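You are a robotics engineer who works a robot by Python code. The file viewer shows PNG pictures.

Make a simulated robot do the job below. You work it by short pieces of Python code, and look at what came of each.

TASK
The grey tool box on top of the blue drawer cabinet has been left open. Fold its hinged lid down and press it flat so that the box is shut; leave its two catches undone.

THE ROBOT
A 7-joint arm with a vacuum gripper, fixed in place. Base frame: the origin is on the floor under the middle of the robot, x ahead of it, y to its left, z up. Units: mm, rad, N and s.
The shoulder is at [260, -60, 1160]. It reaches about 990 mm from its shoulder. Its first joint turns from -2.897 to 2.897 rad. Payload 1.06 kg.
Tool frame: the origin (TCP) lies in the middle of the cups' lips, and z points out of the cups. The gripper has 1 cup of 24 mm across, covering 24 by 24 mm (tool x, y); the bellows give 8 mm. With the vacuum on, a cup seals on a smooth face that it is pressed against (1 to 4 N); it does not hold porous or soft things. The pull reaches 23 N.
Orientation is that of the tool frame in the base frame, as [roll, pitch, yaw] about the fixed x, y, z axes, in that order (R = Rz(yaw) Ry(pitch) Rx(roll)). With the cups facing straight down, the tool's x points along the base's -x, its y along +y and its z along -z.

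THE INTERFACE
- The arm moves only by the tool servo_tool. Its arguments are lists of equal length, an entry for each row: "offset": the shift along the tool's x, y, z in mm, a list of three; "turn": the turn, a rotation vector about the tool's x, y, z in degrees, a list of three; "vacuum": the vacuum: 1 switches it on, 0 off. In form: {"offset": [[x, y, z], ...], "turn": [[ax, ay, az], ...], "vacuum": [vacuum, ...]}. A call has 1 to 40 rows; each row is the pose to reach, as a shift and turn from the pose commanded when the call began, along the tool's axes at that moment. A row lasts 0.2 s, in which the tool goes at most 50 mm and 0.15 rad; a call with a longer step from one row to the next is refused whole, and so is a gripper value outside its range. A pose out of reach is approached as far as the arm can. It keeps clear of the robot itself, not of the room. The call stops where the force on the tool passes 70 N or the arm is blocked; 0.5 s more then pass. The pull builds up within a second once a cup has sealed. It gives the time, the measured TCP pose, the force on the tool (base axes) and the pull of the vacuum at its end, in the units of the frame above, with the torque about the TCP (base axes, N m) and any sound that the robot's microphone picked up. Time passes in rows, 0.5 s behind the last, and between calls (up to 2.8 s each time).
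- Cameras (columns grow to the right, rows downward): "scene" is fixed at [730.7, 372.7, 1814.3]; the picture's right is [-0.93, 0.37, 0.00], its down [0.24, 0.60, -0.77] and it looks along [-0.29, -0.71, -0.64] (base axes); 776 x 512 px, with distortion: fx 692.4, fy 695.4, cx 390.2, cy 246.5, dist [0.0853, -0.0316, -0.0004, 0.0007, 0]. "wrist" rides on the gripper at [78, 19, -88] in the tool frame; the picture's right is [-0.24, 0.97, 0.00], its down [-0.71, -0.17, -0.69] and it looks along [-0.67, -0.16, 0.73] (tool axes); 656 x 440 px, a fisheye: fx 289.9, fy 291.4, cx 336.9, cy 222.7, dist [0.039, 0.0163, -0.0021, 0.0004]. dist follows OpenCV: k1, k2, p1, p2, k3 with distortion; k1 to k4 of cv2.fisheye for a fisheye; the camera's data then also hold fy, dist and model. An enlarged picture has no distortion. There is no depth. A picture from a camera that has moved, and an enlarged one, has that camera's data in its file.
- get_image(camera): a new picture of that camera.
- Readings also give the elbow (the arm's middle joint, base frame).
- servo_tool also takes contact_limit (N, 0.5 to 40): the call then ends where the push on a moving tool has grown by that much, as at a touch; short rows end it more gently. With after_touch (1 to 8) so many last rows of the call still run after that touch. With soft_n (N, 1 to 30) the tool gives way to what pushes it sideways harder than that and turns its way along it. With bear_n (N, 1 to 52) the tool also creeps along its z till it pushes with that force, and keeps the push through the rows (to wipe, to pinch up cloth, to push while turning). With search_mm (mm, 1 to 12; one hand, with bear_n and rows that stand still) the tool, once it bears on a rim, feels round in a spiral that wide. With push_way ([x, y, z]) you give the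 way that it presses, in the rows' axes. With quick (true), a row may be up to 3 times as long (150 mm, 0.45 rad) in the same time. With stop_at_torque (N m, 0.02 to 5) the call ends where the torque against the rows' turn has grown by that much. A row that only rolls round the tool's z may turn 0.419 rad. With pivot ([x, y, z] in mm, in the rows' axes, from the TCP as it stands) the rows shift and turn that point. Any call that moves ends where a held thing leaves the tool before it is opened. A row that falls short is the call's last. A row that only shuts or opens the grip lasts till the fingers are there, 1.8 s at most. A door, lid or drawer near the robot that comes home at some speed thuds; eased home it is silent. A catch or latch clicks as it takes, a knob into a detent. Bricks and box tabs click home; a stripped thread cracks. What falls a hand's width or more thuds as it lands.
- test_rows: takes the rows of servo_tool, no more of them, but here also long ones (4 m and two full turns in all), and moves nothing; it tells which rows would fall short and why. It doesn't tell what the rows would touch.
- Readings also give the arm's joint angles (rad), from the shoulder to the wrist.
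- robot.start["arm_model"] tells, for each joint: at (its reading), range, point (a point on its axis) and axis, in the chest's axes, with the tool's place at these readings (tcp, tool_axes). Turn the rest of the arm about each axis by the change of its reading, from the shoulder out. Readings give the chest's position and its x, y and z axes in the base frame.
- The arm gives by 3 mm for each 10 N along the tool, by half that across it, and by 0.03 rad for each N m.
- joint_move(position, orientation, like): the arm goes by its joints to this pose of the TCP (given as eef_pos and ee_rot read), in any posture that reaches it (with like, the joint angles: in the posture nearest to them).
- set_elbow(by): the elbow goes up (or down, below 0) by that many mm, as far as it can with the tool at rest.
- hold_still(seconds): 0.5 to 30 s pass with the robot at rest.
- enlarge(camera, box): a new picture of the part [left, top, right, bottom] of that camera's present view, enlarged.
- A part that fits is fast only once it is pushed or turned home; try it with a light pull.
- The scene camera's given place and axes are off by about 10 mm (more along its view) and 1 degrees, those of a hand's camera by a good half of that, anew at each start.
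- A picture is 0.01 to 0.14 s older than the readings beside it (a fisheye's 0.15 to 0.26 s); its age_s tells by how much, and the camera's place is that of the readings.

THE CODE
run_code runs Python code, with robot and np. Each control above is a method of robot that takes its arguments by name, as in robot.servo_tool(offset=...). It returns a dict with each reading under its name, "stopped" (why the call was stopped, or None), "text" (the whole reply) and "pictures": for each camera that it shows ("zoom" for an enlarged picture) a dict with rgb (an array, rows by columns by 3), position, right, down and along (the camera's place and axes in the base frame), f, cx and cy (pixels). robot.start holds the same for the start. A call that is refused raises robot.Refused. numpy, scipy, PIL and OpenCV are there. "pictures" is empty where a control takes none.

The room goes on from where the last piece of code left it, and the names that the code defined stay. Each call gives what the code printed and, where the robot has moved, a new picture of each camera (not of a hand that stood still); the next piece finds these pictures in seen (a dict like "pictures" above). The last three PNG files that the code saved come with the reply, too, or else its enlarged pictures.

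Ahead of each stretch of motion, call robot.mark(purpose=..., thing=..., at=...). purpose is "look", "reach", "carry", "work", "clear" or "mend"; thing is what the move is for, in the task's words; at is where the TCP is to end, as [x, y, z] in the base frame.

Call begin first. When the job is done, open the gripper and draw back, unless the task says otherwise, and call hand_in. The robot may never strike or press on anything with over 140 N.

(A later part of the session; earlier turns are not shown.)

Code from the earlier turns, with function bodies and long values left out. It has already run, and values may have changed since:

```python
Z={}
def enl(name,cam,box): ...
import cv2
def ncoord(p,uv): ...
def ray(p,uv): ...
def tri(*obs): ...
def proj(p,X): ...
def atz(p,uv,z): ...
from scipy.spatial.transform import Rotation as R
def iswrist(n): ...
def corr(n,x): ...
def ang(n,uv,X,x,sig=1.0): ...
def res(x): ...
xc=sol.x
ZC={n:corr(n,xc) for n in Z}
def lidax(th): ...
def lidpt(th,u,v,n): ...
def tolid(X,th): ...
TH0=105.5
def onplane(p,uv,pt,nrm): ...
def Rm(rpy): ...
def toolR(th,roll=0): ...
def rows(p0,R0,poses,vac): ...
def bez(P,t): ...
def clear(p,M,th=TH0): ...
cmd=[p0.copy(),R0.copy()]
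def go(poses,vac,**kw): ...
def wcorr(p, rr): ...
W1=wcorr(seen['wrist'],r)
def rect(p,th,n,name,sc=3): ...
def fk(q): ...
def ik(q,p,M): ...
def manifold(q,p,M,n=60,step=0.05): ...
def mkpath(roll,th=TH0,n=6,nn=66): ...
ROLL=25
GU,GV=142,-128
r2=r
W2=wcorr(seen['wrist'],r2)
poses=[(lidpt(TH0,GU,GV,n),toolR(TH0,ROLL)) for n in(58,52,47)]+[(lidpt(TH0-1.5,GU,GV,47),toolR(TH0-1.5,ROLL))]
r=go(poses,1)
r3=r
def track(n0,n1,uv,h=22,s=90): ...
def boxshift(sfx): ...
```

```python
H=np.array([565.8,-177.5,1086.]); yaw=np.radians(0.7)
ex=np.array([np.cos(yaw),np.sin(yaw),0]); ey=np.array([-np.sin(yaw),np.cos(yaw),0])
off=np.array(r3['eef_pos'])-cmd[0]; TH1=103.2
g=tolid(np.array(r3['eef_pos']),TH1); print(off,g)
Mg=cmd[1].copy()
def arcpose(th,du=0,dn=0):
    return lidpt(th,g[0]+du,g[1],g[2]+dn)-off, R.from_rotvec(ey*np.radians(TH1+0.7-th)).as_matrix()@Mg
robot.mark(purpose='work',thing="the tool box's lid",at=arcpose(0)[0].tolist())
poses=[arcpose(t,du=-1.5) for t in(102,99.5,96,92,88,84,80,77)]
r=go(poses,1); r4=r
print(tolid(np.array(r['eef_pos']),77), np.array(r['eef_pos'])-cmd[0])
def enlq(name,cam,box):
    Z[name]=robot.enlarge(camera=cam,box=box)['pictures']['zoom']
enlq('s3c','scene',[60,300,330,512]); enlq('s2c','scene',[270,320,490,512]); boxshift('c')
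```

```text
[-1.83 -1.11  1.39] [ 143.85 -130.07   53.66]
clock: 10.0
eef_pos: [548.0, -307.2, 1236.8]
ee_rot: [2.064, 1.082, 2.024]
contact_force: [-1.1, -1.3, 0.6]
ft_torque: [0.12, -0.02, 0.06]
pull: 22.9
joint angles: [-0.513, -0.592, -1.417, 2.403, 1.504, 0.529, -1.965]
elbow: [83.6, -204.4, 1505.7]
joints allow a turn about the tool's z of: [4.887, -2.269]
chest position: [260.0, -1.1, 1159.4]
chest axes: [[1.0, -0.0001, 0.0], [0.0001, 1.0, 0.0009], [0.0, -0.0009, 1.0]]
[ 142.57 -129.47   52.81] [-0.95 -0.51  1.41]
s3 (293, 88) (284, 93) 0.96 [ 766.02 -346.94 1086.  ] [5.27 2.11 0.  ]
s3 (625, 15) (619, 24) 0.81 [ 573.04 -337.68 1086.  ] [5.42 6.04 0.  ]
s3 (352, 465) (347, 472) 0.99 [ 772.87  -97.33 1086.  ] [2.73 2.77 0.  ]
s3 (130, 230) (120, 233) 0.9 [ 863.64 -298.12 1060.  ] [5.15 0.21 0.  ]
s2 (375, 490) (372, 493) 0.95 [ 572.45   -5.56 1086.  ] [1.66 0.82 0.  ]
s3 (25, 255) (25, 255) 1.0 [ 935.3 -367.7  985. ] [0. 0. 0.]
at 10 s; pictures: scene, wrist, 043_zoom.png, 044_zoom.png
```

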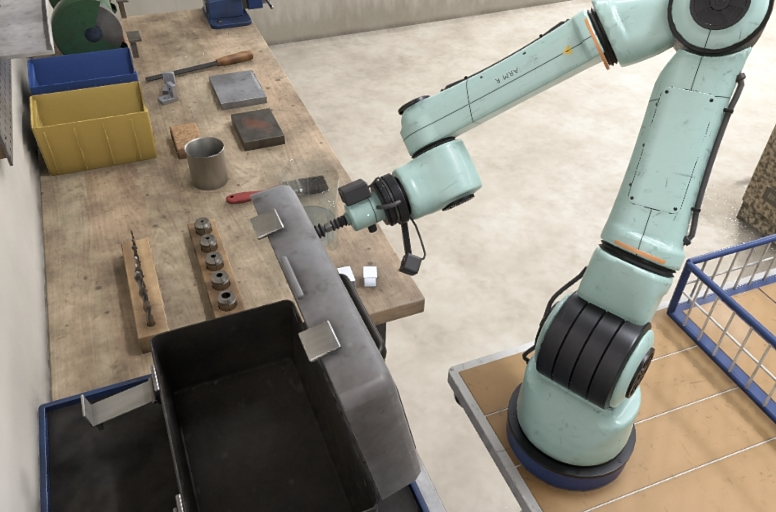

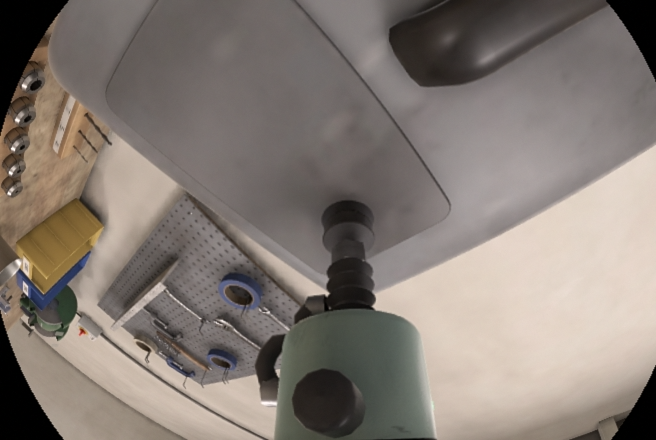

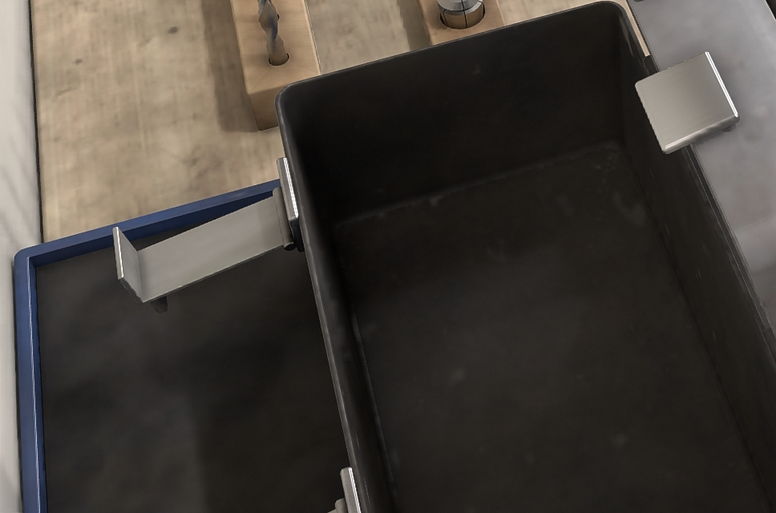

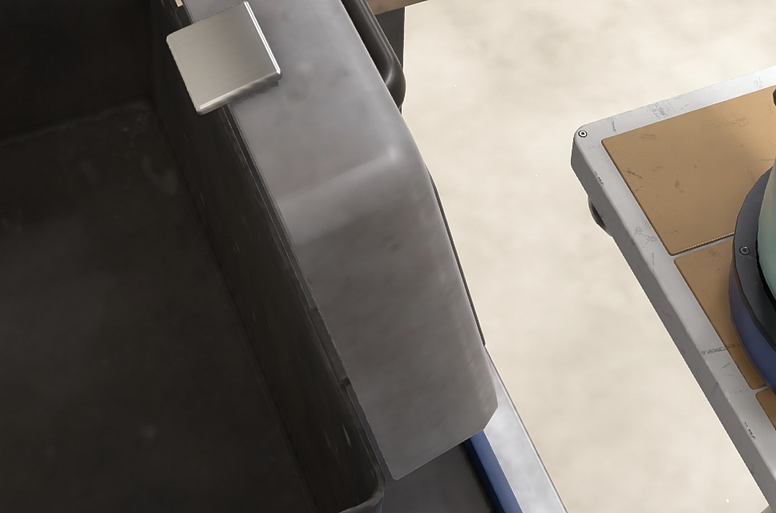

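```python
H=H+np.array([1.0,0.3,0]); off=np.array([-0.5,-0.5,1.2])
poses=[arcpose(t,du=-1.5) for t in(74,69,63,57,51,45,39,33,27,22,17,13,10,7.5,6)]
r=go(poses,1); r5=r
print(tolid(np.array(r['eef_pos']),6), np.array(r['eef_pos'])-cmd[0])
enl('s3d','scene',[60,260,400,512])
```

```text
clock: 13.4
eef_pos: [704.2, -303.4, 1154.7]
ee_rot: [3.098, 0.101, 2.717]
contact_force: [-0.4, -0.4, -3.1]
ft_torque: [0.0, 0.03, 0.03]
pull: 22.6
joint angles: [-0.283, 0.525, -0.92, 1.792, 0.567, 0.986, -0.438]
elbow: [486.7, -28.5, 1506.8]
joints allow a turn about the tool's z of: [3.84, -2.967]
chest position: [261.3, 0.2, 1158.7]
chest axes: [[1.0, 0.0, -0.0008], [0.0, 1.0, 0.0002], [0.0008, -0.0002, 1.0]]
[ 142.28 -127.87   54.12] [-0.64  1.7   1.65]
s3d (513, 776, 3) {'position': array([ 730.7,  372.7, 1814.3]), 'right': array([-0.93,  0.37,  0.  ]), 'down': array([ 0.24,  0.6 , -0.77]), 'along': array([-0.29, -0.71, -0.64]), 'f': 1431.4, 'cx': 713.6, 'cy': -27.5, 'age_s': 0.029}
at 13 s; pictures: scene, wrist, s3d.png
```

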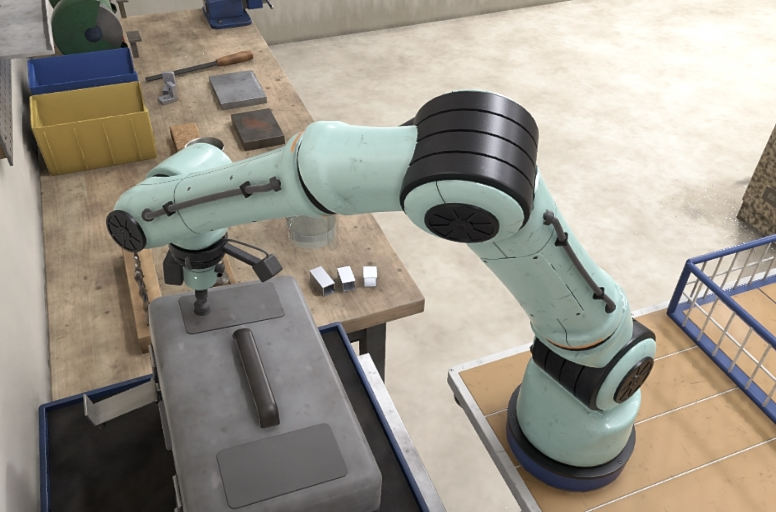

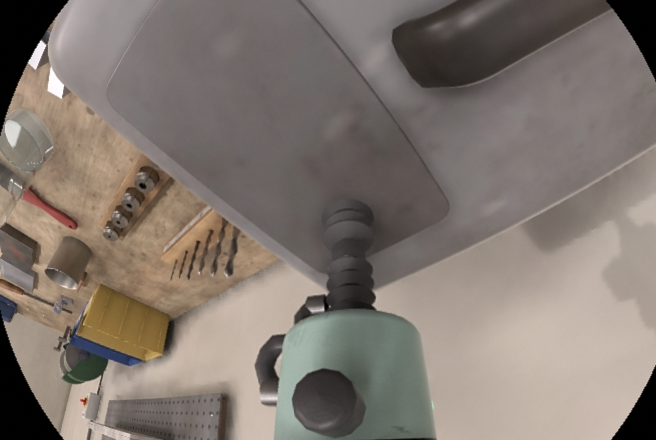

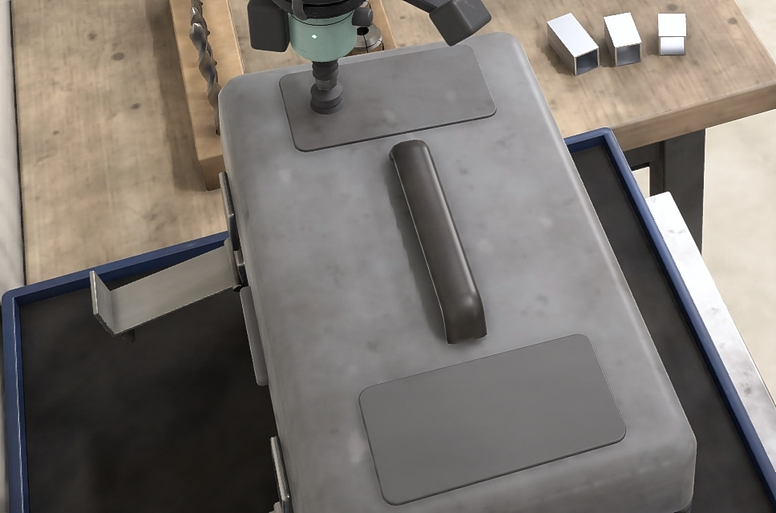

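```python
robot.mark(purpose='work',thing="the tool box's lid",at=arcpose(0,du=-1.5,dn=-6)[0].tolist())
poses=[arcpose(t,du=-1.5) for t in(4.5,3,1.6,0.5)]+[arcpose(0.5,du=-1.5,dn=-d) for d in(2.5,5,7,9,11,13,15)]
r=go(poses,1,contact_limit=20); r6=r
print(tolid(np.array(r['eef_pos']),0))
enl('s3e','scene',[70,330,270,512])
```

```text
clock: 16.0
eef_pos: [711.6, -305.3, 1134.7]
ee_rot: [3.141, 0.016, 2.717]
contact_force: [0.3, 0.6, 18.7]
ft_torque: [0.05, 0.05, -0.05]
pull: 23.2
joint angles: [-0.255, 0.604, -0.89, 1.749, 0.543, 1.037, -0.405]
elbow: [513.9, -25.6, 1484.5]
joints allow a turn about the tool's z of: [3.84, -4.014]
chest position: [260.3, 0.9, 1160.2]
chest axes: [[1.0, 0.0, -0.0004], [0.0, 1.0, -0.0003], [0.0004, 0.0003, 1.0]]
heard: click
[ 143.22 -129.86   48.7 ]
s3e (513, 776, 3) {'position': array([ 730.7,  372.7, 1814.3]), 'right': array([-0.93,  0.37,  0.  ]), 'down': array([ 0.24,  0.6 , -0.77]), 'along': array([-0.29, -0.71, -0.64]), 'f': 1983.2, 'cx': 1009.3, 'cy': -234.4, 'age_s': 0.02}
at 16 s; pictures: scene, wrist, s3e.png
```

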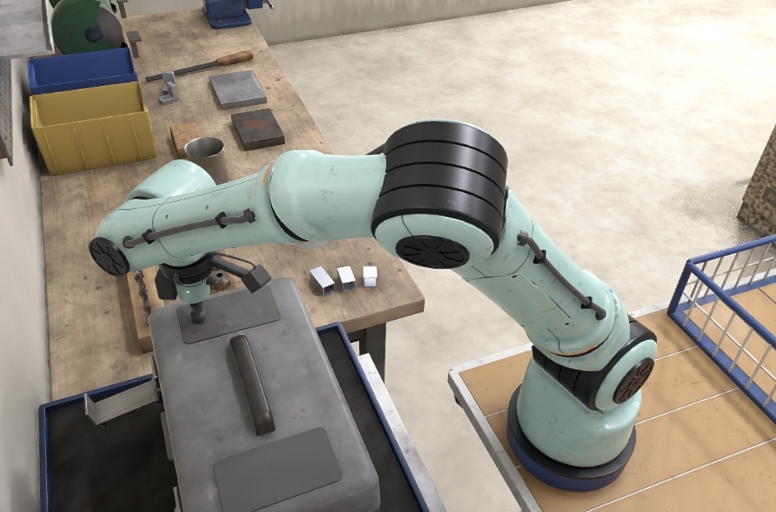

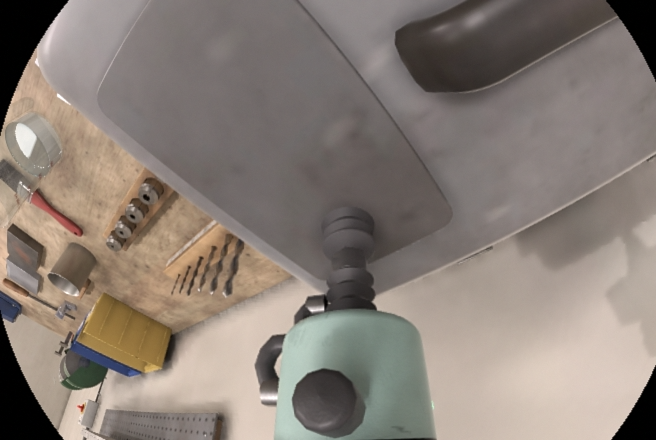

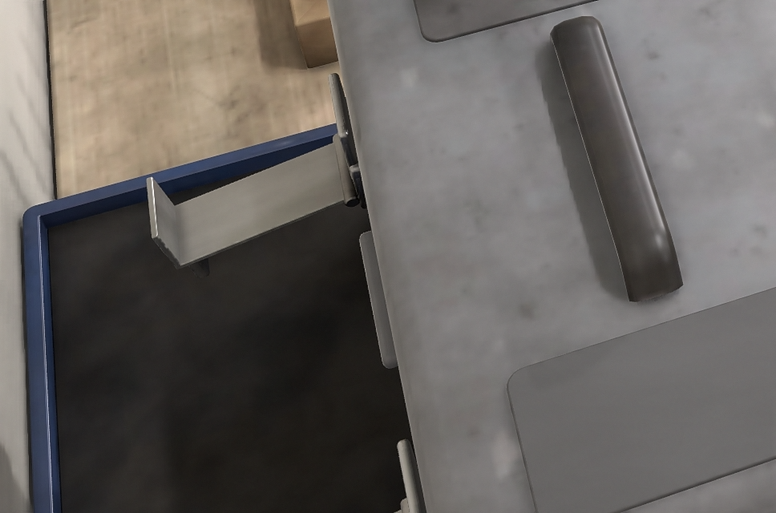

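```python
W6=wcorr(seen['wrist'],r6); Z['scene6']=seen['scene']
rect(W6,0,52,'rect6.png'); 
enl('s10','scene',[140,265,400,512])
enlq('s11','scene',[140,265,320,370])
rect(corr('s11',xc),0,52,'rect6s.png')
```

```text
s10 (513, 776, 3) {'position': array([ 730.7,  372.7, 1814.3]), 'right': array([-0.93,  0.37,  0.  ]), 'down': array([ 0.24,  0.6 , -0.77]), 'along': array([-0.29, -0.71, -0.64]), 'f': 1460.9, 'cx': 639.0, 'cy': -38.7, 'age_s': 0.02}
at 16 s; pictures: rect6.png, s10.png, rect6s.png
```

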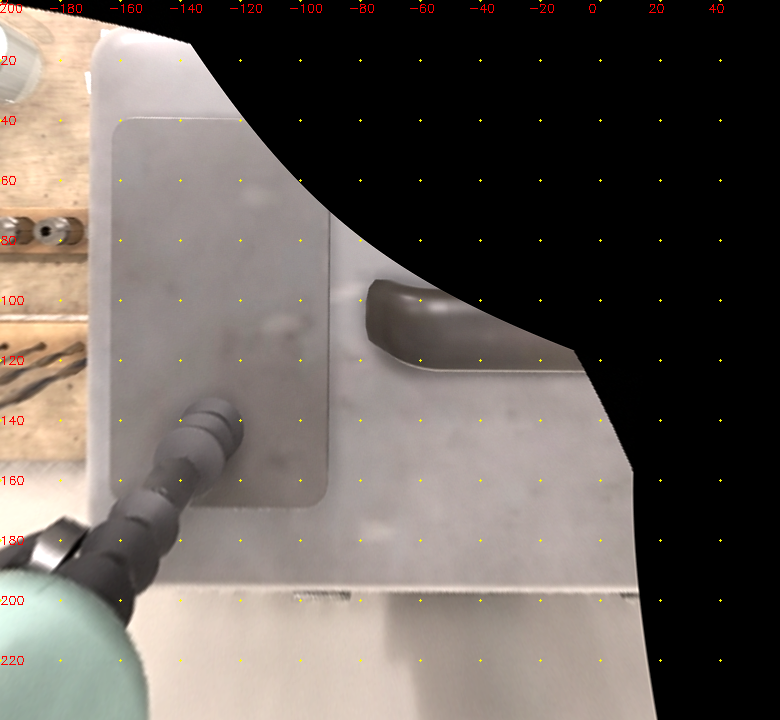

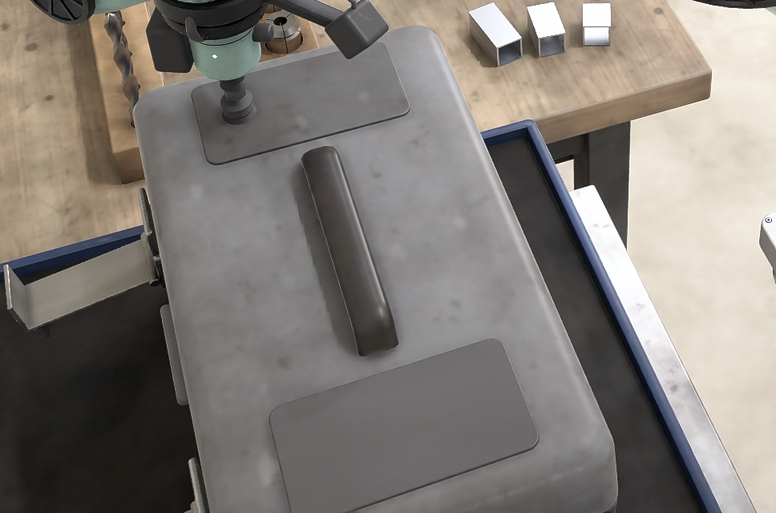

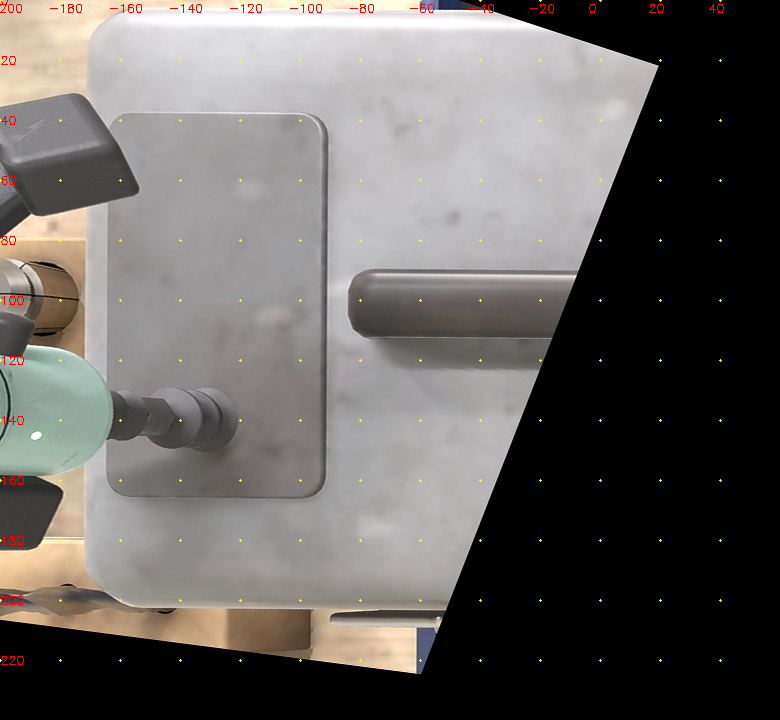

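```python
pb,Mb=cmd[0].copy(),cmd[1].copy()
robot.mark(purpose='clear',thing="the tool box's lid",at=(pb+np.array([0,0,170])).tolist())
poses=[(pb+np.array([0,0,d]),Mb) for d in(3,6,9,12,20,45,85,125,155,170)]
r=go(poses,0); r7=r
enl('s10b','scene',[140,265,400,512])
for uv in[(210,158),(405,110),(275,412),(535,440),(182,398),(195,465)]:
    print(uv,track('s10','s10b',uv,s=20))
enl('w7','wrist',[200,0,656,260])
```

```text
clock: 18.4
eef_pos: [713.0, -306.0, 1296.6]
ee_rot: [3.141, 0.015, 2.717]
contact_force: [-0.2, -0.1, -0.6]
ft_torque: [0.0, 0.0, 0.02]
pull: 0.0
joint angles: [-0.319, 0.452, -0.997, 1.496, 0.387, 1.388, -0.271]
elbow: [459.9, -29.5, 1522.1]
joints allow a turn about the tool's z of: [3.665, -2.967]
chest position: [260.2, -1.1, 1158.6]
chest axes: [[1.0, 0.0, -0.0011], [0.0, 1.0, 0.0004], [0.0011, -0.0004, 1.0]]
s10b (513, 776, 3) {'position': array([ 730.7,  372.7, 1814.3]), 'right': array([-0.93,  0.37,  0.  ]), 'down': array([ 0.24,  0.6 , -0.77]), 'along': array([-0.29, -0.71, -0.64]), 'f': 1460.9, 'cx': 639.0, 'cy': -38.7, 'age_s': 0.045}
(210, 158) ((210, 158), 0.9627444744110107)
(405, 110) ((405, 110), 0.9955636262893677)
(275, 412) ((275, 412), 0.9856497645378113)
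(535, 440) ((535, 440), 0.9968069195747375)
(182, 398) ((182, 398), 0.999095618724823)
(195, 465) ((195, 465), 0.9989948868751526)
w7 (656, 656, 3) {'position': array([ 649.2, -255.5, 1383.2]), 'right': array([0.61, 0.79, 0.  ]), 'down': array([ 0.57, -0.44,  0.7 ]), 'along': array([ 0.55, -0.42, -0.72]), 'f': 237.5, 'cx': 146.6, 'cy': 509.1, 'age_s': 0.175}
at 18 s; pictures: scene, wrist, s10b.png, w7.png
```

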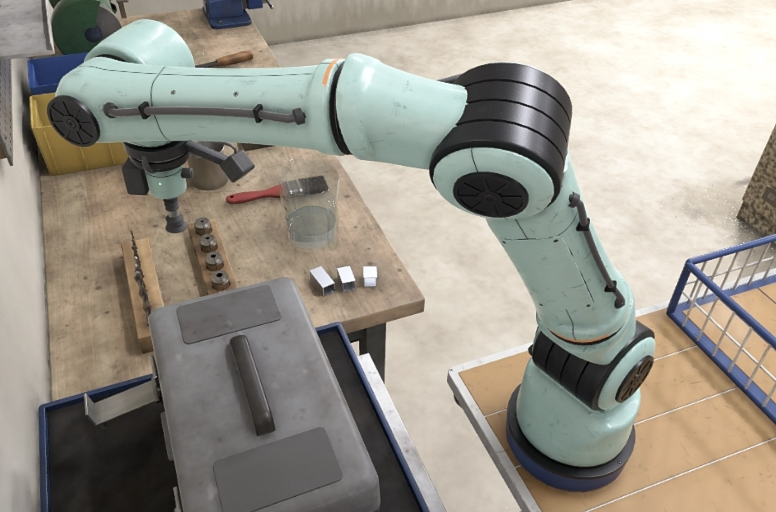

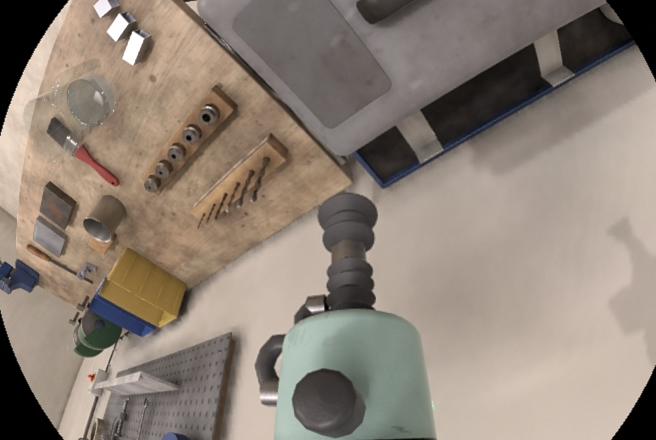

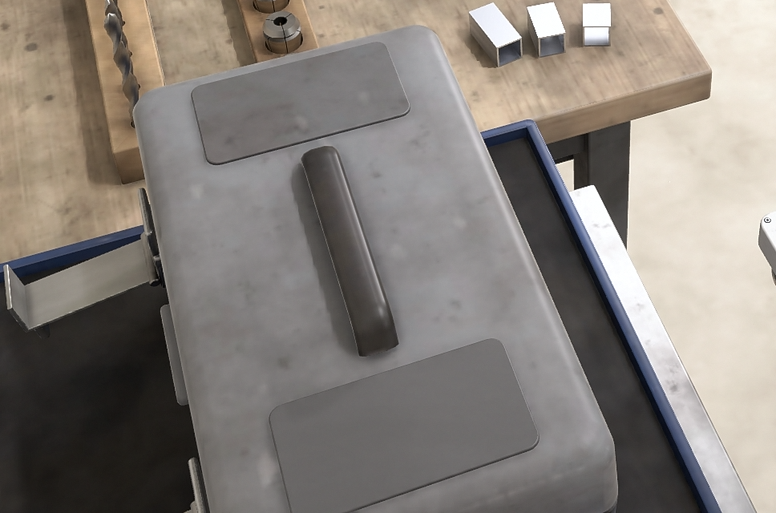

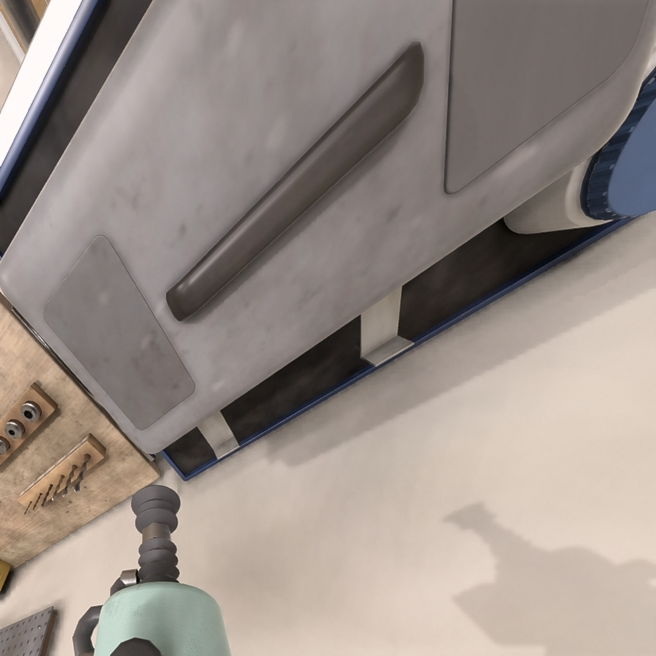

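Request:
hand_in()

```text
Handed in.
```

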